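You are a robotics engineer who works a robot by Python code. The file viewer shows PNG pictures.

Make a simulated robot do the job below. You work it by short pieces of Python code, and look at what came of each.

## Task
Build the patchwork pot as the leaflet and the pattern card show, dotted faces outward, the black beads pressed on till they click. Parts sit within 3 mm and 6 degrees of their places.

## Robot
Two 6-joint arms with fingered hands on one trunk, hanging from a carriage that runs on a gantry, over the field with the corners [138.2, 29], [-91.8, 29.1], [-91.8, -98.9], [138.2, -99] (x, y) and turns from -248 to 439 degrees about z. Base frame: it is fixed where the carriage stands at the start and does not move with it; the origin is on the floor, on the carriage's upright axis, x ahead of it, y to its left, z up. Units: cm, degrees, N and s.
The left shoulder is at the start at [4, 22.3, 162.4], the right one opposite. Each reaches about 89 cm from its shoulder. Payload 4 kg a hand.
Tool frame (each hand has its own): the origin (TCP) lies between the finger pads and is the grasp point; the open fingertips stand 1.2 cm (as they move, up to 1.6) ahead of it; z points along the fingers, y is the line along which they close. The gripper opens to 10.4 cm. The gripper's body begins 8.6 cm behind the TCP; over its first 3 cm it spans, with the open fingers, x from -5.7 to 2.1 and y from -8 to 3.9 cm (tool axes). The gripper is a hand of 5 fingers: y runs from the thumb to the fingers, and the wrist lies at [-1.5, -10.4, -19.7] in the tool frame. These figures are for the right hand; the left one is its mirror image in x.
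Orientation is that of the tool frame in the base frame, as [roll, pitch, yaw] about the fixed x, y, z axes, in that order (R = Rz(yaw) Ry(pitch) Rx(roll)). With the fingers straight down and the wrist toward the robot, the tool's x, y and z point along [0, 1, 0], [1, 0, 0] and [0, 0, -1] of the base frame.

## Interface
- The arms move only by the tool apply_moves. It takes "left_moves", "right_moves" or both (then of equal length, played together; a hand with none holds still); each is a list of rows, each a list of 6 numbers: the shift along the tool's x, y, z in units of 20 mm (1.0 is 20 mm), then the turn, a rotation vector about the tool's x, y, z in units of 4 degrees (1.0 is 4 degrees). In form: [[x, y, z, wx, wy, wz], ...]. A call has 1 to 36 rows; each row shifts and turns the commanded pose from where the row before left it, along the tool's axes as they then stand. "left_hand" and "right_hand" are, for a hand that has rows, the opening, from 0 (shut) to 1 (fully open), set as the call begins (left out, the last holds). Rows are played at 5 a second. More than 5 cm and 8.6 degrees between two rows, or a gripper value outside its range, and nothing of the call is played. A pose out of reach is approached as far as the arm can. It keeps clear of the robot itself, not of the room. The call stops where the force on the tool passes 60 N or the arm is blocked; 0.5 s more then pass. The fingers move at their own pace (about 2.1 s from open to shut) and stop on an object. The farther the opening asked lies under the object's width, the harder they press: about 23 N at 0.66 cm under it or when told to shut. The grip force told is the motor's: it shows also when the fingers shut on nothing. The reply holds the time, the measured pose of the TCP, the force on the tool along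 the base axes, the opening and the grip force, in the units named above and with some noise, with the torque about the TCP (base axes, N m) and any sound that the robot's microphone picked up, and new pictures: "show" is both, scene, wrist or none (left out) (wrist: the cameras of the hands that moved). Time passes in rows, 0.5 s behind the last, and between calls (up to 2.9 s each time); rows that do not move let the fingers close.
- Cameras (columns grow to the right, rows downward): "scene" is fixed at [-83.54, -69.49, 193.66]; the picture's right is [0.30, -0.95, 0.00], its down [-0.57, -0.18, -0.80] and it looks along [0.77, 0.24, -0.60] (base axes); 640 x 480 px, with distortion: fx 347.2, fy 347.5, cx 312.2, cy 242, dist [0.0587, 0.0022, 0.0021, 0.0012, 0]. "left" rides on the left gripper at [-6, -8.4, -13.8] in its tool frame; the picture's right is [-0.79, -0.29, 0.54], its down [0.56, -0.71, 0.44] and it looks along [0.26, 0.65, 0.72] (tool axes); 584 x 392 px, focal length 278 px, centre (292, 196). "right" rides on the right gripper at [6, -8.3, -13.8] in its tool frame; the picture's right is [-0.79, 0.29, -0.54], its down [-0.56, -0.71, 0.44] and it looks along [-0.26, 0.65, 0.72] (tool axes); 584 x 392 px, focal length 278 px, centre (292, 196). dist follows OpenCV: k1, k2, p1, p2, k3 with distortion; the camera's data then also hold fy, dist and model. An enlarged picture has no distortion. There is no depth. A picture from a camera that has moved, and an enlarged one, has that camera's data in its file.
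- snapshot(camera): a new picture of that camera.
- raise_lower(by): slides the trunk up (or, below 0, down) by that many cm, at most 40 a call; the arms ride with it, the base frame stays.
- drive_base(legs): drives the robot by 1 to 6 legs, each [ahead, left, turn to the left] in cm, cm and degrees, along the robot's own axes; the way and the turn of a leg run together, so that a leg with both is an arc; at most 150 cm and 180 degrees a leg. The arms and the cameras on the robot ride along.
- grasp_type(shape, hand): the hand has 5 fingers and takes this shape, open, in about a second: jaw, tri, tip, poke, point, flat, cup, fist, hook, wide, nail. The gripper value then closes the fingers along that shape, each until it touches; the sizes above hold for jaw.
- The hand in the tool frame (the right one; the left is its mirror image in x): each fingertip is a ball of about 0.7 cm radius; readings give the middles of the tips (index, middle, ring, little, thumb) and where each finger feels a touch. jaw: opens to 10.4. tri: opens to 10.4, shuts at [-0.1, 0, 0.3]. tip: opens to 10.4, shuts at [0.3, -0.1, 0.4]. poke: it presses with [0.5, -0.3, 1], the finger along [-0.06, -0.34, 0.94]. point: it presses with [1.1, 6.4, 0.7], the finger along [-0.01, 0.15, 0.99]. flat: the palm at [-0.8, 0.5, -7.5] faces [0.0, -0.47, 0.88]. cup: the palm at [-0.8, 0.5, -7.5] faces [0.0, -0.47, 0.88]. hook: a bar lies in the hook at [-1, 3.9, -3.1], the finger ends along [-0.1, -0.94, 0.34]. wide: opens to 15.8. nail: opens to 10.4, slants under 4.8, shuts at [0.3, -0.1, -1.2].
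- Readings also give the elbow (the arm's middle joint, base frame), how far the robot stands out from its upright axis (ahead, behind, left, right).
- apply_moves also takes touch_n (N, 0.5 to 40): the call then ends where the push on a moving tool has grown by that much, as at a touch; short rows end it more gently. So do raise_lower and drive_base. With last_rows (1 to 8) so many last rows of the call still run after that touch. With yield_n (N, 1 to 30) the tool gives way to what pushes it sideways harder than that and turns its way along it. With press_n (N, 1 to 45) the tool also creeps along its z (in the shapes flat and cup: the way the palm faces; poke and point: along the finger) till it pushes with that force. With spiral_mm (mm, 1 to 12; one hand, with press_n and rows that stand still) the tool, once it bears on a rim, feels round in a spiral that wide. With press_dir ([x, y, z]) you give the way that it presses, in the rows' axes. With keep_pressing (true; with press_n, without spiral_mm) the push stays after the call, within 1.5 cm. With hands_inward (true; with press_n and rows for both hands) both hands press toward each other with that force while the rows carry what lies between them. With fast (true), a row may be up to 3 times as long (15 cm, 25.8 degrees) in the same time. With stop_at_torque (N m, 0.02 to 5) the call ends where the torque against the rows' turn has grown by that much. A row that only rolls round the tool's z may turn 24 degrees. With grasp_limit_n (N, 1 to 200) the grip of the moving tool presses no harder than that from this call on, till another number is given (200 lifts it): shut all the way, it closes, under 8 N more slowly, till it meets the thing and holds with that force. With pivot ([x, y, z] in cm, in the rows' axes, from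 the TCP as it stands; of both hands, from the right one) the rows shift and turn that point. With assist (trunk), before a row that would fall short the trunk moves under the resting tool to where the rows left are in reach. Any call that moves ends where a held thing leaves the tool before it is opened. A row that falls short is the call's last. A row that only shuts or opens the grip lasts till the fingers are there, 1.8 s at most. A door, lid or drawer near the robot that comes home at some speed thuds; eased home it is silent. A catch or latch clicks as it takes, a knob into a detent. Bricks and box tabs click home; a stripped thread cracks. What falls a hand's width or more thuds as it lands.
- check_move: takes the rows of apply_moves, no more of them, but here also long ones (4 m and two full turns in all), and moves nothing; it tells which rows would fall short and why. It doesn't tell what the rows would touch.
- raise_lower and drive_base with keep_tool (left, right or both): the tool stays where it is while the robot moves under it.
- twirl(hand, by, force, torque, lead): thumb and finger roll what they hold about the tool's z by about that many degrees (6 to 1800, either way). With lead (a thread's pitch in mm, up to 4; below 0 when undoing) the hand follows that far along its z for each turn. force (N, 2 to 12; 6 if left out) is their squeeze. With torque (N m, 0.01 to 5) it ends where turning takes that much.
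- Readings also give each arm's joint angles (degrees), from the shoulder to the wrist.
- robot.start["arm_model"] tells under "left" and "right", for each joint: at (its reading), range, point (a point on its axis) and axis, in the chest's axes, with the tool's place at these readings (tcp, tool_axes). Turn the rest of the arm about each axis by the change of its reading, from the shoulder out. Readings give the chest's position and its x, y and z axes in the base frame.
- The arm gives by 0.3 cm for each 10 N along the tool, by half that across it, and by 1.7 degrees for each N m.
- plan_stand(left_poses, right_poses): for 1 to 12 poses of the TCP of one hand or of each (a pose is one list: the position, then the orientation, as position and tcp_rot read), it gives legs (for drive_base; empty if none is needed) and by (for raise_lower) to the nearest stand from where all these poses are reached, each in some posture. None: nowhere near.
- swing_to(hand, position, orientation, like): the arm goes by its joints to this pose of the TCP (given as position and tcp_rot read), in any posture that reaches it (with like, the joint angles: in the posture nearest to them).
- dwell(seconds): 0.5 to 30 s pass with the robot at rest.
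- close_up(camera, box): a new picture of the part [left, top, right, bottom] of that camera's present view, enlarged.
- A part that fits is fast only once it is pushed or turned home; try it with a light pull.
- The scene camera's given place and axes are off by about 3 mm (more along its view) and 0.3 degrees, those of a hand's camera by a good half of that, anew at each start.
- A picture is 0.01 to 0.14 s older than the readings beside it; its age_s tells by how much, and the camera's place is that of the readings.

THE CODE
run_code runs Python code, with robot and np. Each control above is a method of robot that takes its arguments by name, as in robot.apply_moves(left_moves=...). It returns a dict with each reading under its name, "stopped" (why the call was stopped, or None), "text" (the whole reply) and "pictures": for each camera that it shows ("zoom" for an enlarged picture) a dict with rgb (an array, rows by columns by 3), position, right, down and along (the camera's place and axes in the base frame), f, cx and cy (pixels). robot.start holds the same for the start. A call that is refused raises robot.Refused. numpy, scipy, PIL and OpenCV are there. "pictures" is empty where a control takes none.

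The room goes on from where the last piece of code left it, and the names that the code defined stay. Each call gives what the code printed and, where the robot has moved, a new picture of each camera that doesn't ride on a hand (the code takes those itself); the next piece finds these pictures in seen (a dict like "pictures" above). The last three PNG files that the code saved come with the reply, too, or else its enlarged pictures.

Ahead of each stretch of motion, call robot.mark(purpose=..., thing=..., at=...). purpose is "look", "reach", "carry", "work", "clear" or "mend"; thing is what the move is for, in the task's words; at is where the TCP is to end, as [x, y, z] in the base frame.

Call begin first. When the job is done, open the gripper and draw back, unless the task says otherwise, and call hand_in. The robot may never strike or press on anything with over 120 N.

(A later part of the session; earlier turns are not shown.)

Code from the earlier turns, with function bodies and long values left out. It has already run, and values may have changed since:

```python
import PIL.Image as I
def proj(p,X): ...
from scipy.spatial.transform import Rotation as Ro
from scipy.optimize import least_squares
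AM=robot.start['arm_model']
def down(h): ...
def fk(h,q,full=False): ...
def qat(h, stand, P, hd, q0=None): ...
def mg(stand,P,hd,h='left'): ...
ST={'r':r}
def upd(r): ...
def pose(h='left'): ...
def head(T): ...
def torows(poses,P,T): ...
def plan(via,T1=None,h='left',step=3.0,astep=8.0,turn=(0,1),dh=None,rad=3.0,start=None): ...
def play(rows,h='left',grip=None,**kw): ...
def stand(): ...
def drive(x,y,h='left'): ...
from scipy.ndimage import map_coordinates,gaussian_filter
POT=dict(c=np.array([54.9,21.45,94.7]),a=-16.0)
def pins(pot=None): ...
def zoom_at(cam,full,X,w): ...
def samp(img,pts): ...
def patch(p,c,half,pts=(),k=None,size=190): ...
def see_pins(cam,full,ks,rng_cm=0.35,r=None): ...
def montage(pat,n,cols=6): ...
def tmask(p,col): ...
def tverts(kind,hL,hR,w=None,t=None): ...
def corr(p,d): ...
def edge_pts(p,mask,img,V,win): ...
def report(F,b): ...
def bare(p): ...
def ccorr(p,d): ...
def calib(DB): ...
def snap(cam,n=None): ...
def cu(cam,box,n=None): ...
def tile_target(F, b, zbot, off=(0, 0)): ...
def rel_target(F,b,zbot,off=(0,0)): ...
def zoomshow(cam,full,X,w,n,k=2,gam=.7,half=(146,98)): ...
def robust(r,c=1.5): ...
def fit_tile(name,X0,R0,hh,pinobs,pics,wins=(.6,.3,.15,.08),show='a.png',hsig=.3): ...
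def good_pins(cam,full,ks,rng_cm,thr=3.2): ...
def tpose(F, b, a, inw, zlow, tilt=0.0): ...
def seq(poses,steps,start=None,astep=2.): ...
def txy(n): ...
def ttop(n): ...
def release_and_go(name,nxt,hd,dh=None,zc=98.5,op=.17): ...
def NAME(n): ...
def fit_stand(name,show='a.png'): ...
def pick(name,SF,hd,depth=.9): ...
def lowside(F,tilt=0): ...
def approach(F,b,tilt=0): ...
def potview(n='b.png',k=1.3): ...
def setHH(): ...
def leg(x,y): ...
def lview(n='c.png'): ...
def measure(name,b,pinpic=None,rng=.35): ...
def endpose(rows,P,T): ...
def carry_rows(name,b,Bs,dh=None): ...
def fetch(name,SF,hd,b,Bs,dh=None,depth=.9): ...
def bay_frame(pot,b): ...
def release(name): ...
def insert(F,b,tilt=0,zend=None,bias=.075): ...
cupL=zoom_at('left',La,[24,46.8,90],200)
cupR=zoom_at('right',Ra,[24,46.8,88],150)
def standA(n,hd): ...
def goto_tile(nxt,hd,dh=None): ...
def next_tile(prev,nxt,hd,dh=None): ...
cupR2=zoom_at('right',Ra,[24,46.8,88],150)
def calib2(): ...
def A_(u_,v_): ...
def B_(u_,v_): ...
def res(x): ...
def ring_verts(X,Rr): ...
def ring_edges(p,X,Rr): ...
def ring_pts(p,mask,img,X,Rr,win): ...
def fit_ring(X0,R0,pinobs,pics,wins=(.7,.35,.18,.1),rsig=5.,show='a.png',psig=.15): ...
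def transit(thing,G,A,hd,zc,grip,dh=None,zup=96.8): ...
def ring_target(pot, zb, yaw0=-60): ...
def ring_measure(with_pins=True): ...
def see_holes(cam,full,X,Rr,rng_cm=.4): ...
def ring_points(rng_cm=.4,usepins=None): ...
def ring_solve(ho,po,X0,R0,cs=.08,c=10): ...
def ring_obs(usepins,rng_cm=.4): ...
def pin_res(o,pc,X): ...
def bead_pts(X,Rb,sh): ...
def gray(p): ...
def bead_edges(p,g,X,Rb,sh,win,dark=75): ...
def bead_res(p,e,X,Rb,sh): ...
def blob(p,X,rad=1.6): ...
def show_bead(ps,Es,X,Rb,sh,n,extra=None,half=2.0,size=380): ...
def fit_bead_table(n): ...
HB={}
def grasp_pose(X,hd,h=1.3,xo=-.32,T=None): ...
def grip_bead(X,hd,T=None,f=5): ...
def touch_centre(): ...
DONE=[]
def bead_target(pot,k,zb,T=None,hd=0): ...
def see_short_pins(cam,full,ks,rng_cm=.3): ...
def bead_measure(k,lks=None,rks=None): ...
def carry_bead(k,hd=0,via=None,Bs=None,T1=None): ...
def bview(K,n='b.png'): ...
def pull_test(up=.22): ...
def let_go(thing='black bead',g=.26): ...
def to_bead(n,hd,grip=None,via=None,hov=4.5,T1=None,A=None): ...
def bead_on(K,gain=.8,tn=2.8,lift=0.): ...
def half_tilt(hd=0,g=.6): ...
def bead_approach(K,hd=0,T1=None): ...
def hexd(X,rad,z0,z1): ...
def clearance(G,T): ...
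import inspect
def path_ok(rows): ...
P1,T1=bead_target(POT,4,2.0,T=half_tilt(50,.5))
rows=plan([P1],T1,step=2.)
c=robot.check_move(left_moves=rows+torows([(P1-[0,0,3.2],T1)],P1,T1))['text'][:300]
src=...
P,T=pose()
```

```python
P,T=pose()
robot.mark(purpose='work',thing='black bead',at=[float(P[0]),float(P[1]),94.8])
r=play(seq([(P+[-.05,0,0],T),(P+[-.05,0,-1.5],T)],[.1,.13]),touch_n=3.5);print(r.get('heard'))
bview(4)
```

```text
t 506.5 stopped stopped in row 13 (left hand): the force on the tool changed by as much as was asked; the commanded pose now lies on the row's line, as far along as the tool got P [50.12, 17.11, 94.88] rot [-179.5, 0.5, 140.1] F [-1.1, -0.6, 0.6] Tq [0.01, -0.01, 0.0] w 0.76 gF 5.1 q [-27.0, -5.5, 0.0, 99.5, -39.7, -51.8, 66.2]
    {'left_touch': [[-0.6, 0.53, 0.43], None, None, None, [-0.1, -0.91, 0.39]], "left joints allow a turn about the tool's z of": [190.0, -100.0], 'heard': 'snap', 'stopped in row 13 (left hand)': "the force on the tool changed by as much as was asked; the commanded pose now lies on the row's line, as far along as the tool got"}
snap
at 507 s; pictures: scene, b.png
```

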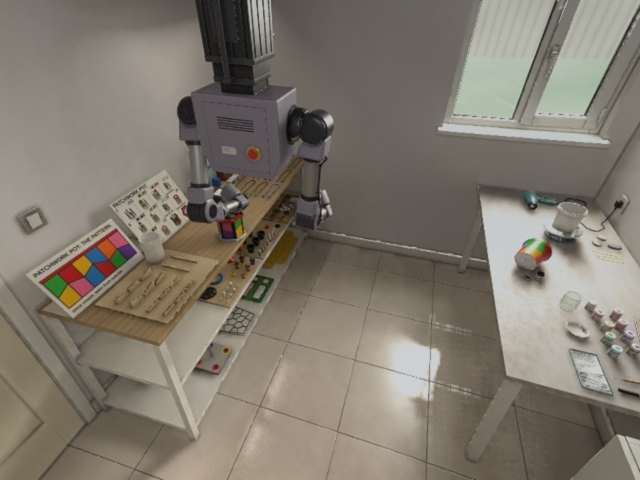

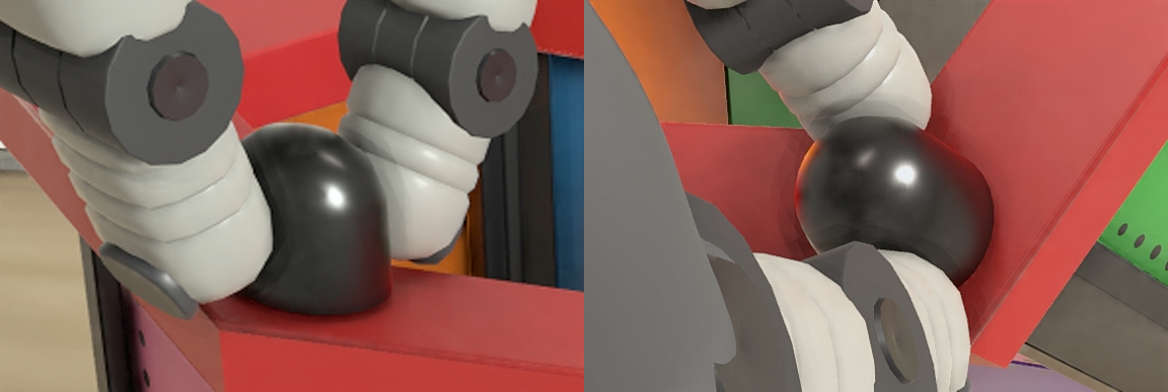

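```python
r=pull_test(.22)
bview(4)
fr=snap('right');I.fromarray(fr['rgb']).save('c.png');print(proj(fr,np.array([24,46.8,88.])))
fl=snap('left');print(proj(fl,np.array([24,46.8,88.])))
I.fromarray(np.hstack([fr['rgb'],fl['rgb']])).save('c.png')
```

```text
t 508.2 stopped stopped in row 6 (left hand): the force on the tool changed by as much as was asked; the commanded pose now lies on the row's line, as far along as the tool got P [49.87, 17.09, 94.98] rot [-179.5, 0.5, 140.1] F [0.4, -0.2, -1.5] Tq [-0.01, -0.01, 0.0] w 0.72 gF 5.7 q [-27.2, -5.6, 0.0, 99.7, -39.7, -51.9, 66.1]
    {'left_mean force': [0.95, 0.43, -3.6], 'left_touch': [[-0.55, 0.58, 0.43], None, None, None, [-0.18, -0.88, 0.32]], 'right_mean force': [-0.23, 0.45, -0.05], "left joints allow a turn about the tool's z of": [190.0, -100.0], 'stopped in row 6 (left hand)': "the force on the tool changed by as much as was asked; the commanded pose now lies on the row's line, as far along as the tool got"}
mean force [0.95, 0.43, -3.6] heard None rise [-0.25 -0.02  0.1 ]
[-51.98  57.49]
[ 67.77 383.23]
at 508 s; pictures: scene, b.png, c.png
```

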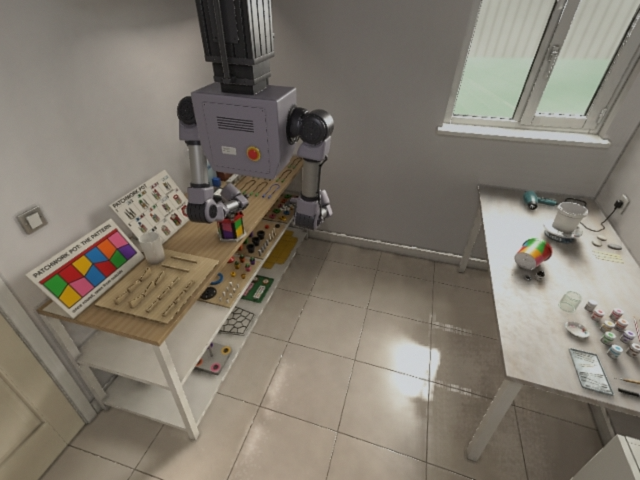

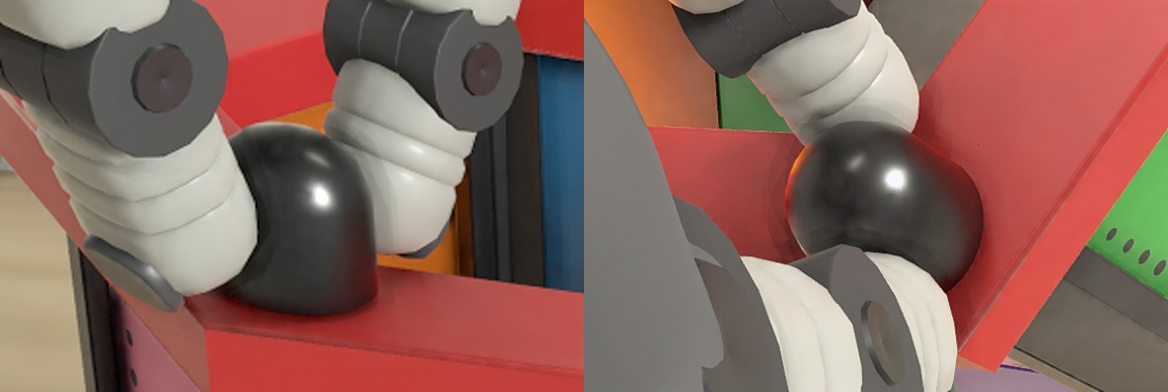

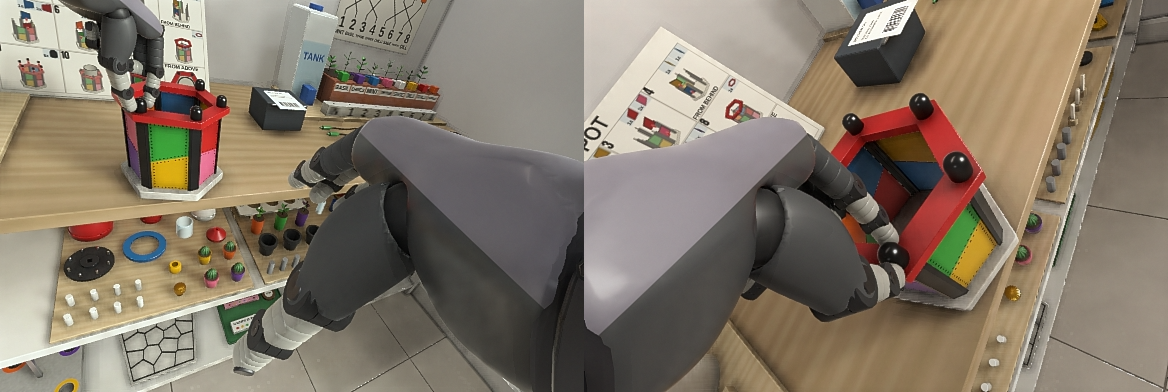

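```python
DONE.append(4)
z1=robot.close_up(camera='right',box=[50,40,146,104])['pictures']['zoom']['rgb']
z2=robot.close_up(camera='scene',box=[100,200,207,280])['pictures']['zoom']['rgb']
I.fromarray(z1).save('a.png');I.fromarray(z2).save('b.png')
print([ (n,type(globals()[n]), list(globals()[n].keys()) if isinstance(globals()[n],dict) else None) for n in ('cupL','cupR','cupR2')])
I.fromarray(np.hstack([globals()[n]['rgb'] for n in ('cupL','cupR','cupR2')])).save('c.png')
for n in ('cupL','cupR','cupR2'):
    p=globals()[n];print(n,p['position'],p['along'],p['f'],p['cx'],p['cy'],p['rgb'].shape)
```

```text
[('cupL', <class 'dict'>, ['position', 'right', 'down', 'along', 'f', 'cx', 'cy', 'age_s', 'rgb']), ('cupR', <class 'dict'>, ['position', 'right', 'down', 'along', 'f', 'cx', 'cy', 'age_s', 'rgb']), ('cupR2', <class 'dict'>, ['position', 'right', 'down', 'along', 'f', 'cx', 'cy', 'age_s', 'rgb'])]
cupL [ 17.19  26.25 112.45] [-0.25  0.65 -0.72] 810.8 -40.9 441.3 (392, 584, 3)
cupR [ 15.68 -20.3  110.87] [ 0.49  0.65 -0.58] 1081.1 782.6 635.9 (392, 584, 3)
cupR2 [  8.32  -5.77 110.8 ] [ 0.49  0.65 -0.58] 1081.1 587.9 519.1 (392, 584, 3)
at 508 s; pictures: a.png, b.png, c.png
```

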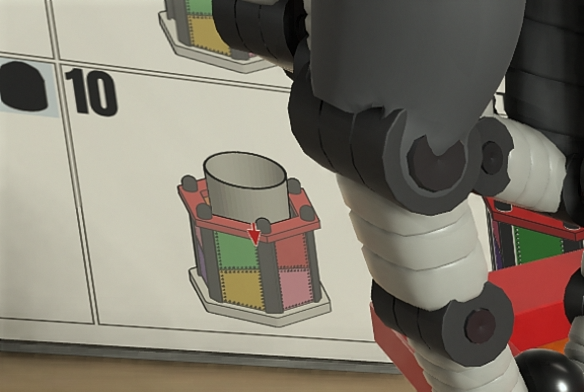

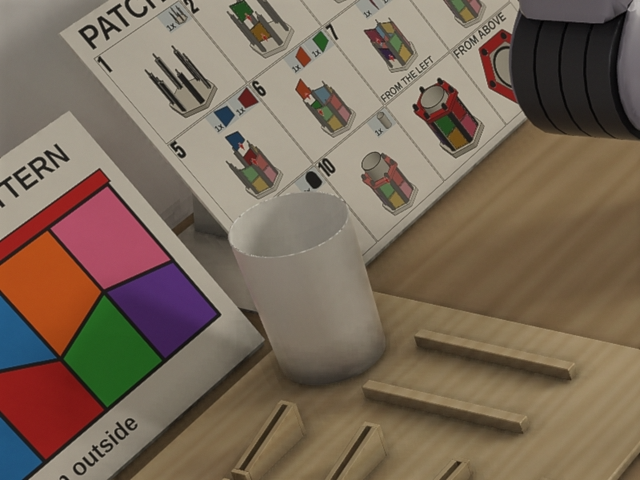

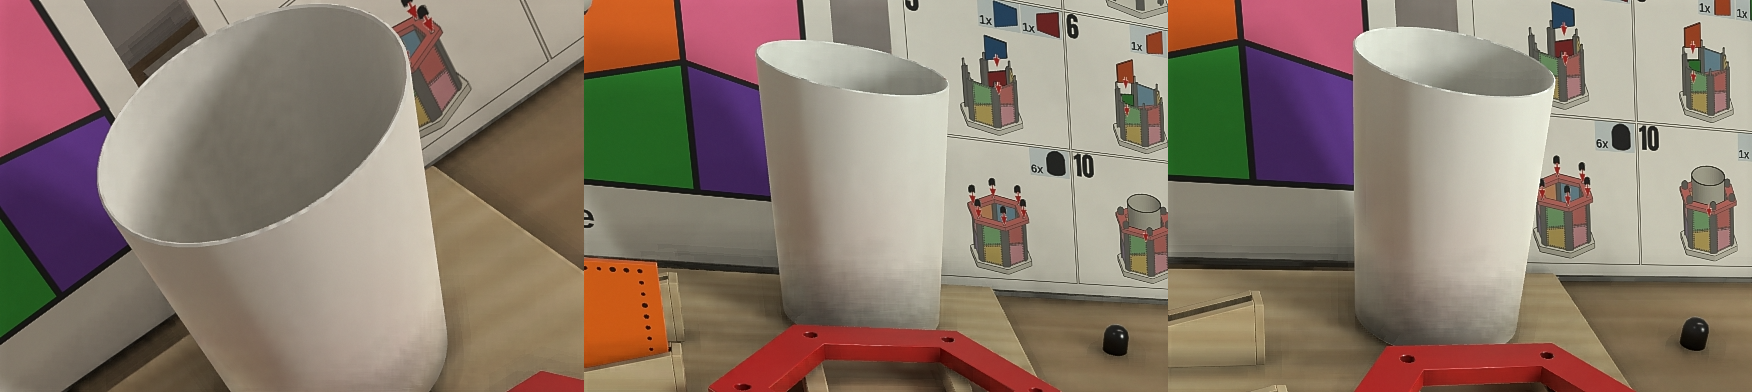

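```python
import cv2
from scipy.spatial import ConvexHull
TH=np.radians(np.arange(0,360,2.));CS=np.c_[np.cos(TH),np.sin(TH),0*TH]
def cup_rings(X,Rc,r0,r1,H): return X+(CS*r0)@Rc.T, X+(CS*r1+[0,0,H])@Rc.T
def cup_samples(p,X,Rc,r0,r1,H,parts='tsb'):
    """outline samples: list of (kind, uv, normal)"""
    B,Tp=cup_rings(X,Rc,r0,r1,H);b=proj(p,B);t=proj(p,Tp);out=[]
    def ell(e,kind,mask=None):
        d=np.roll(e,-1,0)-np.roll(e,1,0);n=np.c_[d[:,1],-d[:,0]];n/=np.linalg.norm(n,axis=1)[:,None]
        if ((e-e.mean(0))*n).sum()<0: n=-n
        for i in range(0,len(e),3):
            if mask is None or mask(n[i]): out.append((kind,e[i],n[i]))
    ax=b.mean(0)-t.mean(0);ax/=np.linalg.norm(ax)
    if 't' in parts: ell(t,'t')
    if 'b' in parts: ell(b,'b',lambda n:n@ax>.35)
    if 's' in parts:
        al=np.vstack([b,t]);h=ConvexHull(al);v=h.vertices
        for i,j in zip(v,np.roll(v,-1)):
            if (i<len(b))!=(j<len(b)):
                d=al[j]-al[i];n=np.array([d[1],-d[0]])/np.linalg.norm(d)
                if n@(al[i]-al.mean(0))<0: n=-n
                for f in np.linspace(.05,.95,24): out.append(('s',al[i]+d*f,n))
    return out
def cup_edges(p,S,win,thr=5):
    im=np.dstack([gaussian_filter(p['rgb'][...,i].astype(float),.9) for i in range(3)]);Hh,W=im.shape[:2];ts=np.arange(-win-2,win+2.01,.5);out=[]
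    for kind,c,n in S:
        if not(win+4<c[0]<W-win-4 and win+4<c[1]<Hh-win-4): continue
        v=samp(im,c+ts[:,None]*n);d=np.linalg.norm(np.gradient(v,axis=0),axis=1)*2;d[:4]=0;d[-4:]=0
        i=int(np.argmax(d*np.exp(-.5*(ts/win)**2)))
        if d[i]<thr: continue
        w=np.maximum(d[i-3:i+4]-.6*d[i],0)
        out.append(('tsb'.index(kind),*(c+n*(w*ts[i-3:i+4]).sum()/w.sum()),*n))
    return np.array(out).reshape(-1,5)
def cup_res(p,E,X,Rc,r0,r1,H):
    B,Tp=cup_rings(X,Rc,r0,r1,H);b=proj(p,B);t=proj(p,Tp);n=E[:,3:];c=(E[:,1:3]*n).sum(1)
    sb=(b@n.T).max(0);st=(t@n.T).max(0);k=E[:,0]
    r=np.where(k==0,st,sb)-c
    if (k==1).any():
        al=np.vstack([b,t]);h=ConvexHull(al);eq=h.equations;r[k==1]=-(E[k==1,1:3]@eq[:,:2].T+eq[:,2]).max(1)
    return r
def cup_show(p,E,X,Rc,r0,r1,H):
    im=np.array(p['rgb']).copy()
    for kind,c,n in cup_samples(p,X,Rc,r0,r1,H): cv2.circle(im,(int(round(c[0])),int(round(c[1]))),1,(0,255,255),-1)
    if E is not None:
        for e in E: im[int(round(e[2])),int(round(e[1]))]=(255,0,0)
    return im
ps=[cupL,cupR,cupR2]
# coarse start from hand-picked rim and side points
man={0:[(0,98,178,-1,0),(0,330,3,0,-1),(0,410,70,1,0),(0,180,245,0,1)],1:[(0,172,49,-1,0),(0,364,84,1,0),(0,200,40,0,-1),(0,325,95,0,1),(1,199,310,-1,0),(1,356,310,1,0)],2:[(0,185,42,-1,0),(0,386,78,1,0),(0,222,27,0,-1),(0,345,95,0,1),(1,188,315,-1,0),(1,349,325,1,0)]}
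x=np.array([24,46.8,4.0,4.4,13.]);Z0=80.9
un=lambda x:(np.r_[x[:2],Z0],np.eye(3),*x[2:5])
x=least_squares(lambda x:np.concatenate([cup_res(p,np.array(man[i],float),*un(x)) for i,p in enumerate(ps)]),x).x;print(x)
x=np.r_[x,np.zeros(9)]
for win in (8,4,2.5):
    Es=[cup_edges(corr(p,np.r_[x[5+3*i:8+3*i],0,0,0]),cup_samples(corr(p,np.r_[x[5+3*i:8+3*i],0,0,0]),*un(x),parts='ts'),win) for i,p in enumerate(ps)]
    x=least_squares(lambda x:np.concatenate([robust(cup_res(corr(p,np.r_[x[5+3*i:8+3*i],0,0,0]),E,*un(x)),1.)*.3 for i,(p,E) in enumerate(zip(ps,Es))]+[x[5:]/.15]),x).x
    print(x.round(2))
I.fromarray(np.hstack([cup_show(corr(p,np.r_[x[5+3*i:8+3*i],0,0,0]),E,*un(x)) for i,(p,E) in enumerate(zip(ps,Es))])).save('a.png')
CUPX=x[:5].copy()
```

```text
[22.97 46.02  4.13  4.47 14.13]
[22.99 46.22  4.18  4.51 14.   -0.05  0.    0.04  0.04 -0.   -0.04  0.01  0.   -0.  ]
[23.   46.3   4.2   4.51 13.97 -0.05 -0.    0.06  0.05 -0.   -0.05  0.    0.01 -0.01]
[23.01 46.32  4.21  4.51 13.96 -0.05 -0.    0.07  0.05 -0.   -0.06 -0.    0.01 -0.01]
at 508 s; pictures: a.png
```

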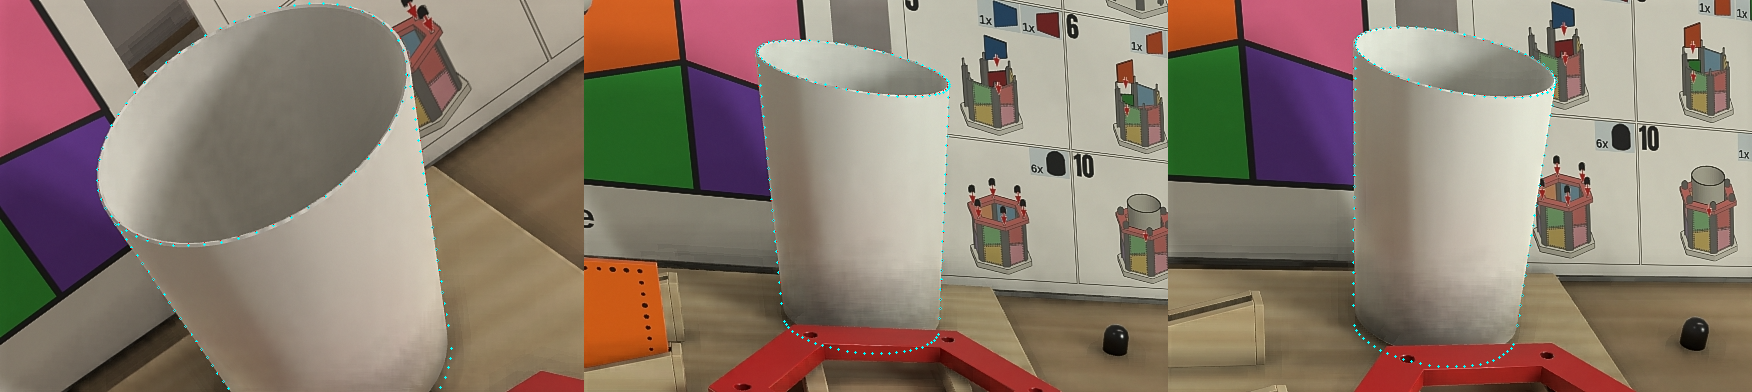

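```python
CUP=dict(X=np.array([23.0,46.3,80.9]),r0=4.2,r1=4.5,H=13.97)
P,T=pose();print(P,head(T),stand())
def cm(rows):
    t=robot.check_move(left_moves=rows)['text'].split('left fingertips')[0];return t[:330].replace('\n',' ')
def coarse(rows,P,T,n=34):
    k=np.unique(np.linspace(1,len(rows),min(n,len(rows))).round().astype(int));return torows([endpose(rows[:i],P,T) for i in k],P,T)
for h1 in (45,75.7,100):
  for h2 in (15.7,75.7):
    G=np.r_[CUP['X'][:2],94.5];rows=plan([np.r_[P[:2],99],G+[0,0,5],G],down(h1),step=3)
    st=endpose(rows,P,T);C=np.r_[POT['c'][:2],111.3]
    rows+=plan([G+[0,0,17],C,C-[0,0,16.2]],down(h2),start=st,step=3,turn=(.2,.75))
    print(h1,h2,cm(coarse(rows,P,T)))
```

```text
[49.87 17.09 94.98] 50.09563662149524 [ 21.51 -13.99  -0.06 155.4 ]
45 15.7 left hand would fall short: row 10, 11, 12, 13, 14, 15, 16, 17, 18, 19, 20, 21, 22, 23, 24, 25, 26, 27 (row 10: joint 1 at its end (1 is at the shoulder); short by 5.6 cm and 0.0 degrees; another posture of the arm reaches the last pose; with assist the robot looks for a place from which the rows are in reach) 
45 75.7 left hand would fall short: row 10, 11, 12, 13, 14, 15, 16, 17, 18, 19, 20, 21, 22, 23, 24, 25 (row 10: joint 1 at its end (1 is at the shoulder); short by 5.6 cm and 0.0 degrees; another posture of the arm reaches the last pose; with assist the robot looks for a place from which the rows are in reach) 
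75.7 15.7 left hand would fall short: row 10, 11, 12, 13, 16, 17, 18, 19, 20, 21, 22, 23, 24, 25, 26, 27, 28 (row 10: joint 1 at its end (1 is at the shoulder); short by 1.5 cm and 1.0 degrees; another posture of the arm reaches the last pose; with assist the robot looks for a place from which the rows are in reach) 
75.7 75.7 left hand would fall short: row 10, 11, 12, 13, 16, 17, 18, 19, 20, 21, 22, 23, 24, 25, 26 (row 10: joint 1 at its end (1 is at the shoulder); short by 1.5 cm and 1.0 degrees; another posture of the arm reaches the last pose; with assist the robot looks for a place from which the rows are in reach) 
100 15.7 left hand would fall short: row 12, 16, 17, 18, 19, 20, 21, 22, 23, 24, 25, 26 (row 12: joint 1 at its end (1 is at the shoulder); short by 2.9 cm and 3.0 degrees; another posture of the arm reaches the last pose; with assist the robot looks for a place from which the rows are in reach) 
100 75.7 left hand would fall short: row 12, 16, 17, 18, 19, 20, 21, 22, 23, 24 (row 12: joint 1 at its end (1 is at the shoulder); short by 2.9 cm and 3.0 degrees; another posture of the arm reaches the last pose; with assist the robot looks for a place from which the rows are in reach)
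at 508 s; pictures: scene
```

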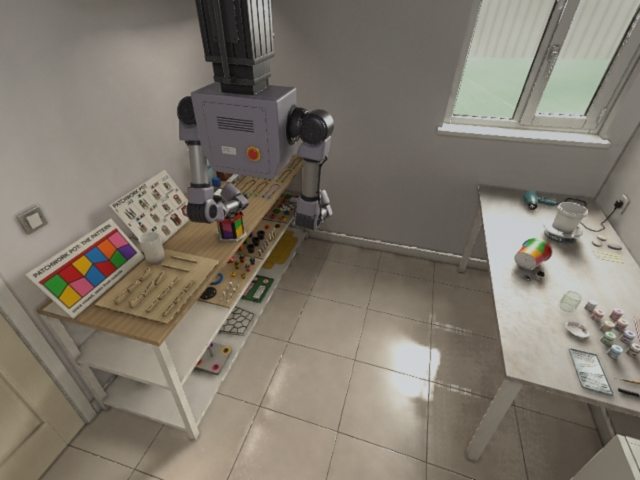

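```python
print(np.array(AM['left']['range']))
for cz in (155.4,161.):
  print('chest z',cz)
  for y in (30,35,40,45):
    print(y,[(x,[int(mg((0,0,0,cz),[x,y,z],15.7)) for z in (94.5,103,111.5)]) for x in (24,30,36,42)])
for x,y in ((30,38),(36,38),(33,35.6)):
    for z in (94.5,111.5):
        q,e=qat('left',(0,0,0,155.4),[x,y,z],15.7);p,t,pts,axs=fk('left',q,True);print(x,y,z,q.round(0),round(e,2),(pts[2]+[0,0,155.4]).round(0))
```

```text
[[ -66.  170.]
 [ -23.  147.]
 [   0.    0.]
 [   2.  144.]
 [-164.  164.]
 [-115.  115.]
 [-172.  172.]]
chest z 155.4
30 [(24, [23, 18, 1]), (30, [23, 22, 7]), (36, [23, 23, 14]), (42, [23, 23, 23])]
35 [(24, [27, 20, 4]), (30, [33, 23, 8]), (36, [31, 29, 14]), (42, [30, 33, 23])]
40 [(24, [26, 17, -10]), (30, [36, 26, -10]), (36, [40, 31, 17]), (42, [38, 39, 25])]
45 [(24, [25, 12, -10]), (30, [35, 26, -10]), (36, [46, 35, 21]), (42, [44, 42, 28])]
chest z 161.0
30 [(24, [23, 23, 12]), (30, [23, 23, 16]), (36, [23, 23, 23]), (42, [23, 23, 23])]
35 [(24, [31, 24, 14]), (30, [31, 34, 18]), (36, [30, 33, 24]), (42, [29, 31, 32])]
40 [(24, [32, 23, 13]), (30, [38, 33, 21]), (36, [37, 42, 26]), (42, [35, 39, 34])]
45 [(24, [32, 21, 2]), (30, [41, 32, 21]), (36, [43, 44, 30]), (42, [41, 46, 37])]
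30 38 94.5 [-30.  16.   0. 101.  -5. -37.  30.] 0.02 [-10.  32. 125.]
30 38 111.5 [-40.  38.   0. 134.   1. -60.  49.] 0.0 [-11.  43. 133.]
36 38 94.5 [-20.  14.   0.  96.  -2. -41.  26.] 0.02 [ -4.  31. 123.]
36 38 111.5 [-25.  29.   0. 128.   6. -68.  36.] 0.0 [ -6.  39. 127.]
33 35.6 94.5 [-24.  11.   0. 100.  -6. -41.  27.] 0.01 [ -7.  29. 123.]
33 35.6 111.5 [-29.  23.   0. 132.   1. -69.  33.] 0.0 [ -9.  36. 126.]
at 508 s; pictures: none, as the robot has not moved
```

```python
let_go()
P,T=pose();HDc=15.8;CH=np.array([34.,36.])
G=np.r_[CUP['X'][:2],94.5];robot.mark(purpose='reach',thing='white cup',at=[float(v) for v in G])
r=play(seq([(np.r_[P[:2],97.8],T)],[1.45]))
P,T=pose()
rows=plan([np.r_[P[:2],99.3],np.r_[stand()[:2]+CH,99.8]],down(HDc),step=2.6,rad=1.5)
c=cm(rows);print(len(rows),c)
if 'every row is in reach' in c and not r['stopped']:
    r=play(rows,grip=1.0)
    if not r['stopped']:
        r=drive(*(CUP['X'][:2]-CH))
        if not r['stopped']:
            r=upd(robot.grasp_type(shape='tri',hand='left'));print(r['left_fingertips'],r['left_grip_width'])
fr=snap('right');fl=snap('left');I.fromarray(np.hstack([fr['rgb'],fl['rgb']])).save('c.png')
```

```text
t 509.9 stopped None P [49.88, 17.09, 95.02] rot [-179.5, 0.5, 140.1] F [0.3, -0.1, 0.4] Tq [-0.01, -0.03, 0.01] w 2.65 gF 0.0 q [-27.2, -5.6, 0.0, 99.8, -39.6, -52.0, 66.0]
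    {'left_mean force': [0.14, -0.12, -0.48], 'right_mean force': [-0.14, 0.14, -0.03], "left joints allow a turn about the tool's z of": [190.0, -100.0]}
None None
t 510.7 stopped None P [49.91, 17.31, 97.78] rot [-179.5, 0.5, 140.1] F [0.5, 0.3, 0.4] Tq [-0.02, 0.02, -0.01] w 2.64 gF 0.0 q [-28.3, -6.3, 0.0, 106.1, -37.8, -55.9, 61.7]
    {"left joints allow a turn about the tool's z of": [180.0, -90.0]}
6 every row is in reach 
t 512.4 stopped None P [55.54, 22.01, 99.76] rot [-179.9, -0.1, 105.9] F [0.8, 0.5, 0.6] Tq [0.0, -0.03, 0.04] w 9.61 gF 0.0 q [-25.0, 13.3, 0.0, 109.9, -3.8, -50.4, 26.9]
    {"left joints allow a turn about the tool's z of": [140.0, -120.0]}
t 515.3 stopped None P [23.37, 46.15, 99.73] rot [-180.0, -0.2, 105.7] F [-0.5, -0.1, -0.7] Tq [0.0, 0.01, 0.0] w 9.61 gF 0.0 q [-25.0, 13.3, 0.0, 109.8, -3.9, -50.4, 27.0]
stand [-10.94  10.36  -0.42 155.47]
[[-1.1, 5.54, 0.39], [1.02, 5.38, 0.4], [2.54, -0.68, -5.39], [4.13, -0.95, -6.21], [0.02, -5.89, 0.07]] 9.4
at 517 s; pictures: scene, c.png
```

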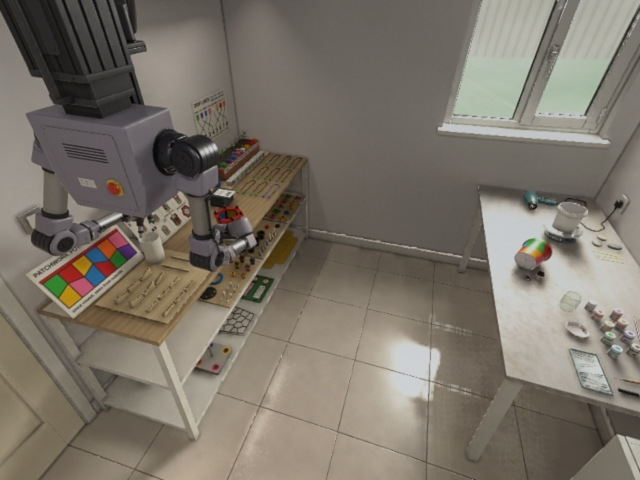

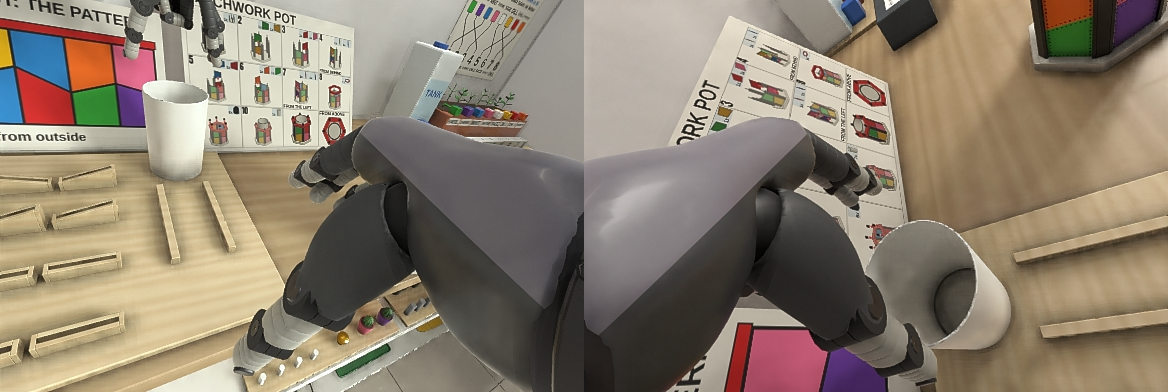

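```python
t=robot.check_move(left_moves=[[0]*6])['text'];print([l for l in t.split('\n') if l.startswith('left_fingertips') or 'left_grip' in l])
def cup_measure(X0,R0,cams=(('left',210,'ts'),('right',170,'tsb')),zp=.1,tp=.01,free_shape=False,wins=(10,5,3),xyp=1.,mask=None,ctr=None):
    ps=[];
    for cam,w,parts in cams:
        full=snap(cam);ps.append(zoom_at(cam,full,X0+R0@[0,0,(ctr or {}).get(cam,7 if cam=='right' else 10)],w))
    def un(x):
        Rc=Ro.from_rotvec(np.radians([x[3],x[4],0])).as_matrix()@R0
        return X0+x[:3],Rc,CUP['r0']+x[5],CUP['r1']+x[6],CUP['H']+x[7]
    pc=lambda i,x:corr(ps[i],x[8+6*i:14+6*i])
    x=np.zeros(8+6*len(ps))
    for win in wins:
        Es=[cup_edges(pc(i,x),cup_samples(pc(i,x),*un(x),parts=cams[i][2]),win) for i in range(len(ps))]
        if mask: Es=[E[mask(cams[i][0],ps[i],E)] for i,E in enumerate(Es)]
        f=lambda x:np.concatenate([robust(cup_res(pc(i,x),E,*un(x)),max(.8,win/4))*.3 for i,E in enumerate(Es)]+[x[:2]/xyp,[x[2]/zp],x[3:5]/tp,x[5:8]/(.1 if free_shape else .005)]+[x[8+6*i:14+6*i]/np.array([.09]*3+[.11]*3) for i in range(len(ps))])
        x=least_squares(f,x,max_nfev=25).x
    I.fromarray(np.hstack([cup_show(pc(i,x),E,*un(x)) for i,E in enumerate(Es)])).save('a.png')
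    print('cup',un(x)[0].round(2),'tilt',np.degrees(un(x)[1][:2,2]).round(1),np.round(un(x)[2:],2),x[8:].round(2),[len(E) for E in Es])
    return un(x)
cu_=cup_measure(CUP['X'],np.eye(3),free_shape=True)
```

```text
[]
cup [23.31 46.47 80.85] tilt [-0.  0.] [ 4.16  4.55 13.87] [-0.   -0.01  0.02 -0.01 -0.   -0.   -0.    0.    0.02  0.03  0.02  0.  ] [85, 134]
at 521 s; pictures: scene, a.png
```

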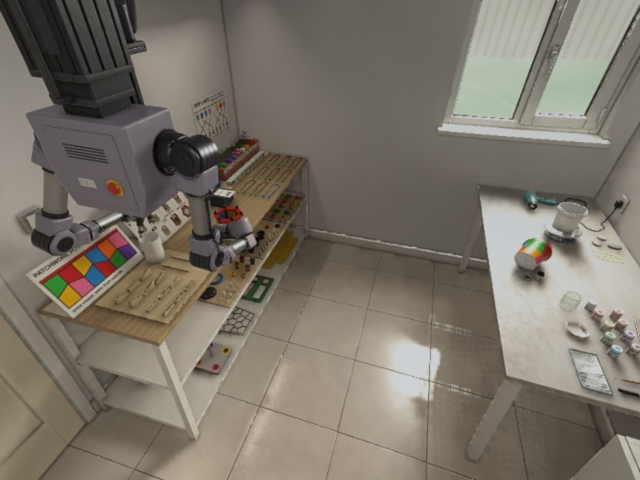

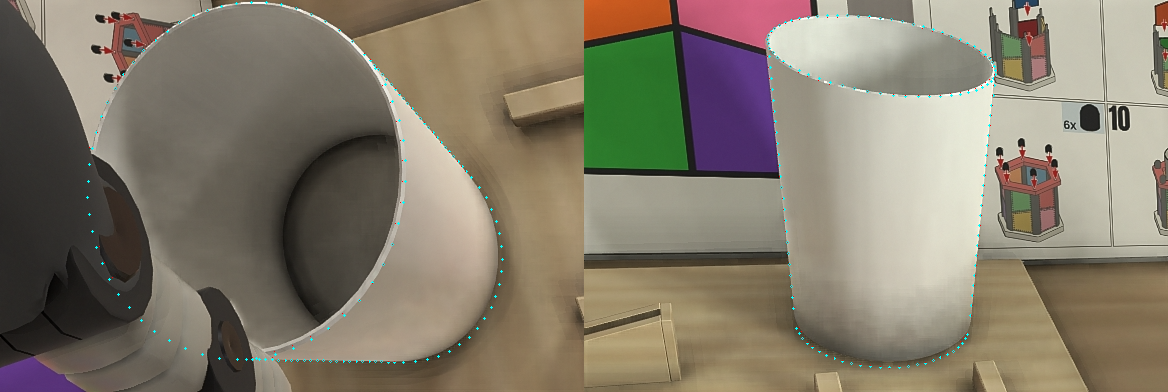

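```python
CUP.update(X=cu_[0],r0=cu_[2],r1=cu_[3],H=cu_[4])
r=robot.check_move(left_moves=[[0,0,.1,0,0,0]]);print(r['text'][:1500])
print(ST['r']['text'][:1200])
```

```text
every row is in reach
left fingertips at the last pose, as now bent (base frame): [[29.0, 46.5, 99.2], [28.8, 48.7, 99.2], [22.0, 48.4, 105.1], [21.3, 49.9, 105.8], [17.7, 44.5, 99.5]]
time_s: 516.5
left_position: [23.34, 46.16, 99.73]
left_tcp_rot: [-180.0, -0.2, 105.7]
left_force: [-0.4, 0.6, 0.1]
left_wrist_torque: [0.02, 0.02, 0.02]
left_grip_width: 9.4
left_gripper_force: 0.1
left_shape: tri
left_fingertips: [[-1.1, 5.54, 0.39], [1.02, 5.38, 0.4], [2.54, -0.68, -5.39], [4.13, -0.95, -6.21], [0.02, -5.89, 0.07]]
left_joint angles: [-25.0, 13.3, 0.0, 109.8, -3.9, -50.4, 27.0]
left_elbow: [-18.33, 40.72, 123.76]
right_position: [23.94, 11.52, 97.98]
right_tcp_rot: [164.7, -23.3, 144.8]
right_force: [0.4, 0.5, -0.4]
right_wrist_torque: [0.01, 0.0, 0.01]
right_grip_width: 10.37
right_gripper_force: 0.0
right_shape: jaw
right_fingertips: [[1.11, 5.79, 0.32], [-0.99, 5.87, 0.42], [-3.1, 5.84, 0.06], [-5.54, 5.53, -1.79], [0.07, -5.89, 0.2]]
right_joint angles: [-6.8, -4.6, 0.0, 76.0, -123.7, 63.4, 110.7]
right_elbow: [-8.15, -9.4, 120.92]
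trunk travel left (down, up): [-72.7, 7.3]
robot x, y, heading: [-11.01, 10.38, -0.7]
stands out: [43.8, 13.5, 42.5, 28.3]
chest position: [-10.98, 10.38, 155.47]
chest axes: [[1.0, -0.0073, 0.0], [0.0073, 1.0, 0.0], [0.0, 0.0, 1.0]]
at 523 s; pictures: scene
```

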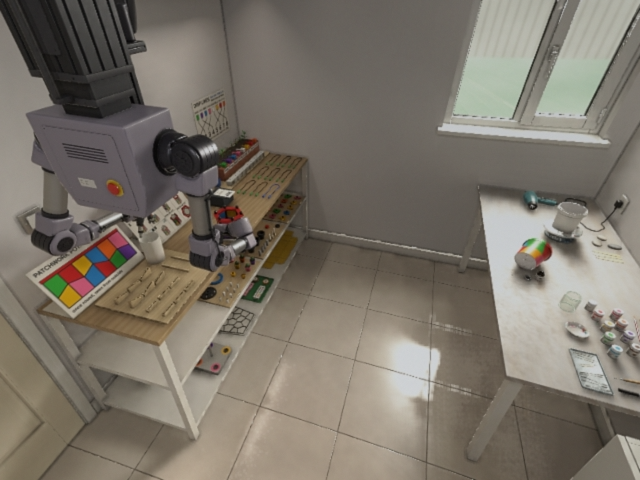

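```python
a=robot.close_up(camera='right',box=[270,95,366,159])['pictures']['zoom']['rgb']
b=robot.close_up(camera='left',box=[215,55,315,122])['pictures']['zoom']['rgb']
c=robot.close_up(camera='left',box=[250,95,350,162])['pictures']['zoom']['rgb']
I.fromarray(np.hstack([a,b,c])).save('a.png')
```

```text
at 525 s; pictures: a.png
```

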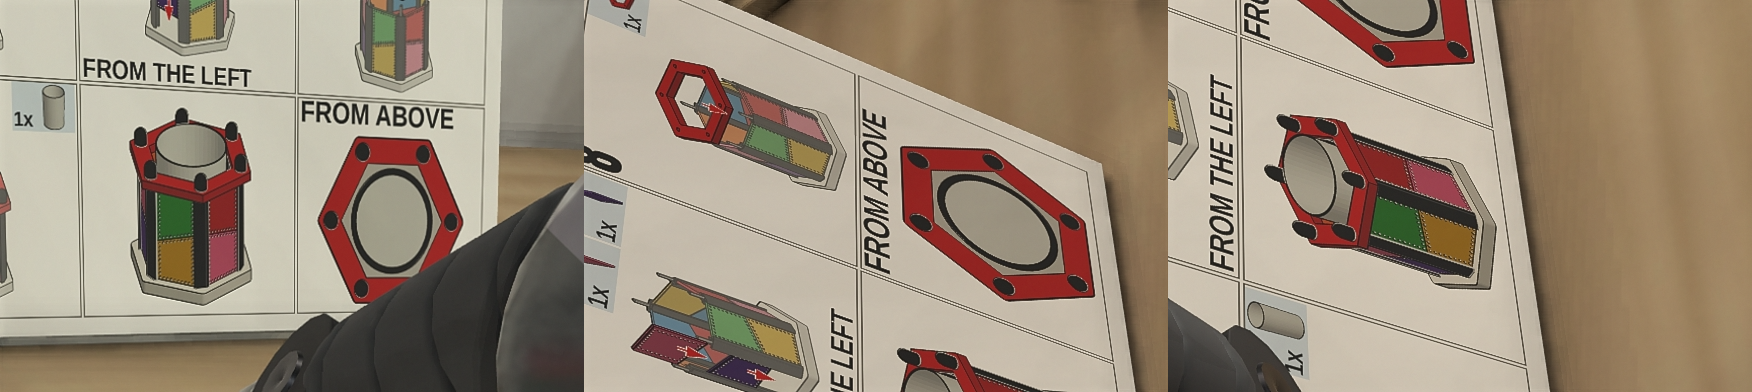

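```python
T1=down(HDc);top=CUP['X']+[0,0,CUP['H']]
G=top-T1@np.array([0,-.1,0])+[0,0,-.42];print(G)
r=play(seq([(G+[0,0,2.4],T1),(G+[0,0,1.2],T1),(G,T1)],[1.0,.4,.3]),touch_n=2.5)
fr=snap('right');fl=snap('left')
I.fromarray(np.hstack([zoom_at('right',fr,top,120)['rgb'],fl['rgb']])).save('b.png')
if not r['stopped']:
    r=play([[0]*6]*2,grip=0.0,grasp_limit_n=7);print(r['left_fingertips'])
    fr=snap('right');fl=snap('left')
    I.fromarray(np.hstack([zoom_at('right',fr,top,120)['rgb'],fl['rgb']])).save('c.png')
```

```text
[23.4  46.49 94.3 ]
t 531.2 stopped None P [23.57, 46.34, 94.28] rot [-180.0, -0.2, 105.7] F [0.6, -0.4, -0.5] Tq [0.0, -0.02, 0.01] w 9.69 gF 0.2 q [-22.2, 11.1, 0.0, 97.8, -5.6, -41.1, 26.6]
    {"left joints allow a turn about the tool's z of": [170.0, -160.0]}
t 533.7 stopped None P [23.55, 46.35, 94.28] rot [-180.0, -0.2, 105.7] F [0.2, 0.1, 0.5] Tq [0.01, 0.01, 0.05] w 9.1 gF 7.0 q [-22.2, 11.1, 0.0, 97.8, -5.6, -41.1, 26.6]
    {'left_mean force': [0.06, 0.01, -0.03], 'left_touch': [None, [0.95, 4.2, 0.37], None, None, [-0.03, -4.8, -0.13]], 'right_mean force': [-0.16, 0.0, 0.07], "left joints allow a turn about the tool's z of": [170.0, -160.0]}
[[-1.07, 5.19, 0.49], [1.01, 4.86, 0.4], [2.54, -0.68, -5.39], [4.13, -0.95, -6.21], [-0.08, -5.59, 0.31]]
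at 534 s; pictures: scene, b.png, c.png
```

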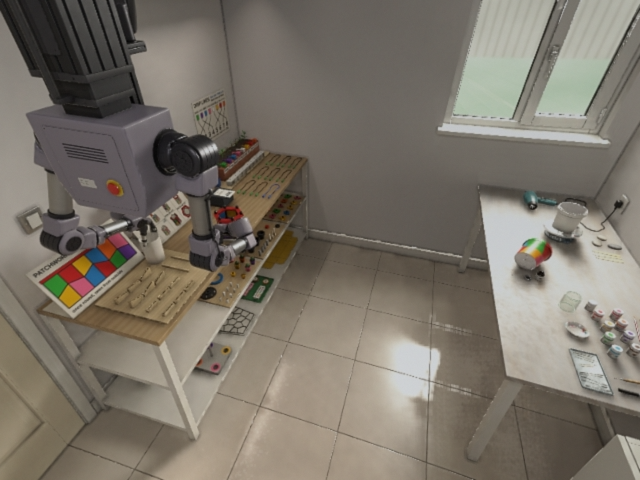

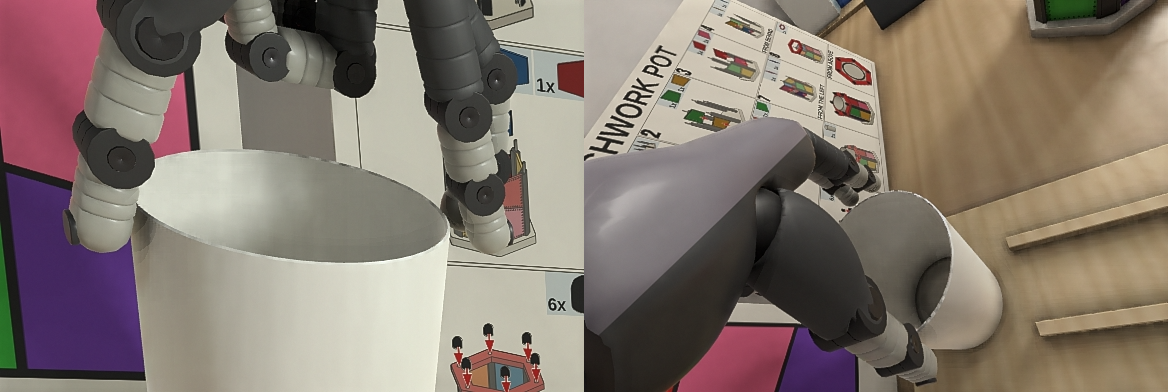

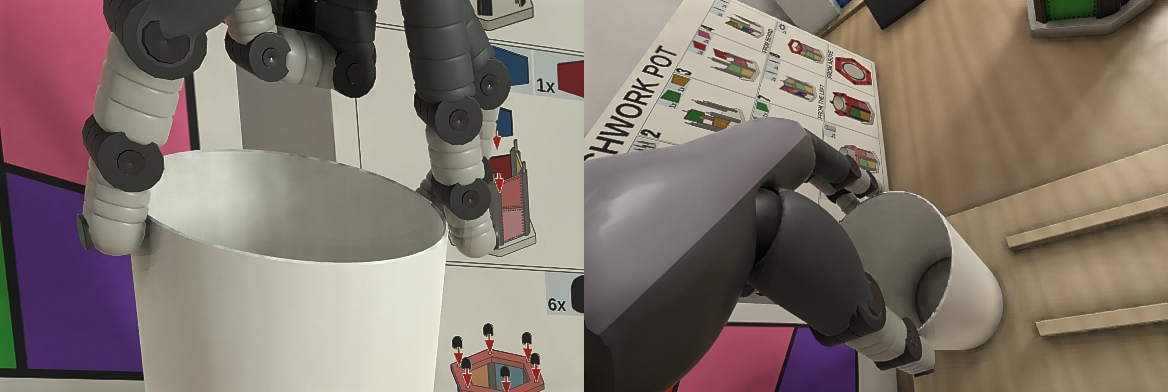

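```python
P,T=pose();HC=dict(X=T.T@(CUP['X']-P),R=T.T@np.eye(3))
robot.mark(purpose='carry',thing='white cup',at=[float(POT['c'][0]),float(POT['c'][1]),95.05])
r=play(seq([(P+[0,0,.6],T),(P+[0,0,2.0],T)],[.3,.7]));print(r['left_fingertips'])
P,T=pose()
cm_=cup_measure(P+T@HC['X'],T@HC['R'],zp=.5,tp=4,xyp=.4,cams=(('left',230,'ts'),('right',170,'tsb')))
print('in tool',T.T@(cm_[0]-P),HC['X'],'top in tool',T.T@(cm_[0]+cm_[1]@[0,0,CUP['H']]-P))
```

```text
t 535.1 stopped None P [23.51, 46.6, 96.42] rot [-180.0, -0.2, 105.7] F [-0.9, 0.0, 0.4] Tq [-0.04, 0.03, 0.04] w 8.99 gF 6.4 q [-23.2, 12.3, 0.0, 102.4, -4.5, -44.7, 26.7]
    {'left_touch': [[-0.99, 4.43, -0.08], [1.08, 4.47, 0.38], None, None, [0.03, -4.5, -0.03]], "left joints allow a turn about the tool's z of": [150.0, -140.0]}
[[-1.06, 5.17, 0.53], [1.07, 4.9, 0.46], [2.75, -0.51, -6.55], [4.31, -0.68, -7.07], [0.02, -5.12, 0.42]]
cup [23.28 47.05 82.92] tilt [ 1.  -1.5] [ 4.16  4.55 13.87] [ 0.01 -0.02  0.01 -0.02 -0.02 -0.01 -0.01 -0.   -0.01  0.    0.02  0.01] [53, 113]
in tool [ 0.45 -0.1  13.5 ] [ 0.13 -0.2  13.43] top in tool [ 0.08  0.04 -0.36]
at 535 s; pictures: scene, a.png
```

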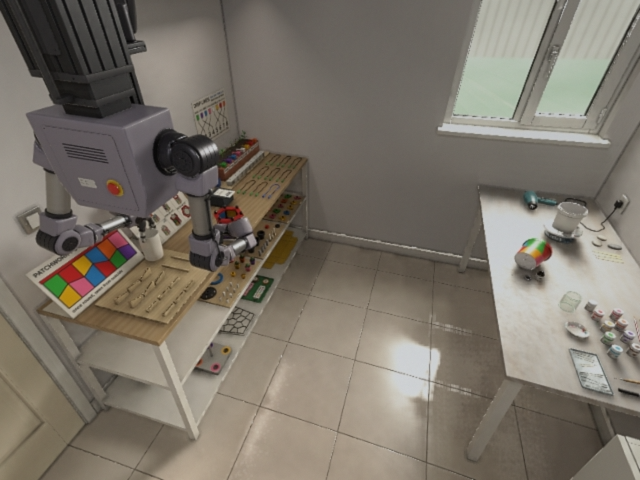

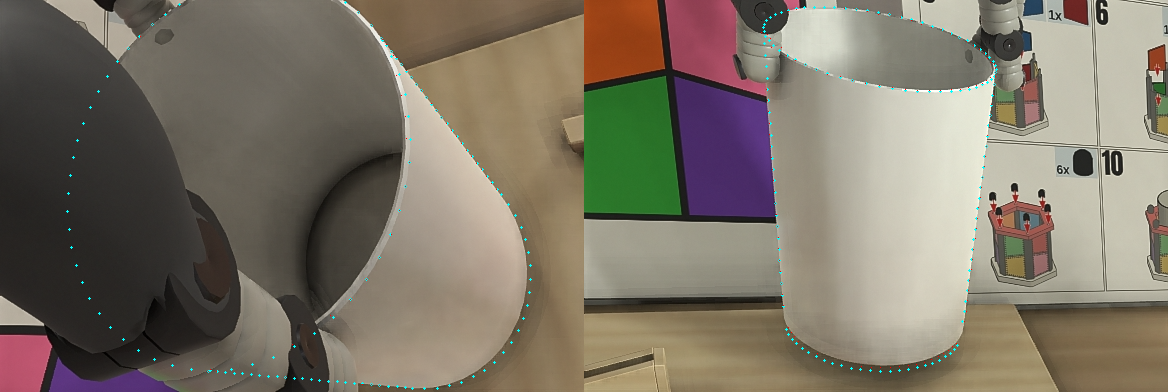

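```python
P,T=pose();HC.update(X=np.array([.3,-.12,13.45]))
rows=plan([np.r_[P[:2],111.4]],T,step=2.4);c=cm(rows);print(len(rows),c)
if 'every row is in reach' in c:
    r=play(rows);print(r['left_fingertips'])
    t=r.get('left_touch')
    if not r['stopped'] and t and t[4] is not None and r['left_grip_width']>8.6:
        P,T=pose();Xb=P+T@HC['X']
        r=drive(*(stand()[:2]+POT['c'][:2]-Xb[:2]));print(r['left_fingertips'])
fr=snap('right');fl=snap('left');I.fromarray(np.hstack([fr['rgb'],fl['rgb']])).save('c.png')
```

```text
8 every row is in reach 
t 537.1 stopped None P [23.47, 46.39, 111.35] rot [-180.0, -0.2, 105.7] F [0.2, -0.4, -0.8] Tq [-0.01, -0.04, -0.03] w 8.96 gF 7.3 q [-26.6, 23.6, 0.0, 130.4, 1.8, -69.5, 33.1]
    {'left_touch': [[-0.97, 4.29, -0.12], [0.97, 4.32, 0.43], None, None, [0.07, -4.47, -0.11]], "left joints allow a turn about the tool's z of": [130.0, -90.0]}
[[-1.06, 5.17, 0.53], [1.07, 4.9, 0.46], [2.75, -0.37, -6.48], [4.31, -0.68, -7.07], [0.11, -5.11, 0.29]]
t 539.8 stopped None P [54.21, 21.93, 111.27] rot [-179.9, -0.1, 106.0] F [-0.5, -0.1, -0.2] Tq [0.02, -0.01, 0.0] w 8.86 gF 6.7 q [-26.6, 23.6, 0.0, 130.4, 1.8, -69.5, 33.1]
    {'left_touch': [[-1.02, 4.37, -0.15], [0.95, 4.39, 0.34], None, None, [-0.08, -4.49, -0.11]]}
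stand [ 20.08 -14.47   0.03 155.54]
[[-1.06, 5.17, 0.53], [1.07, 4.9, 0.46], [2.75, -0.37, -6.48], [4.31, -0.68, -7.07], [-0.01, -5.14, 0.32]]
at 540 s; pictures: scene, c.png
```

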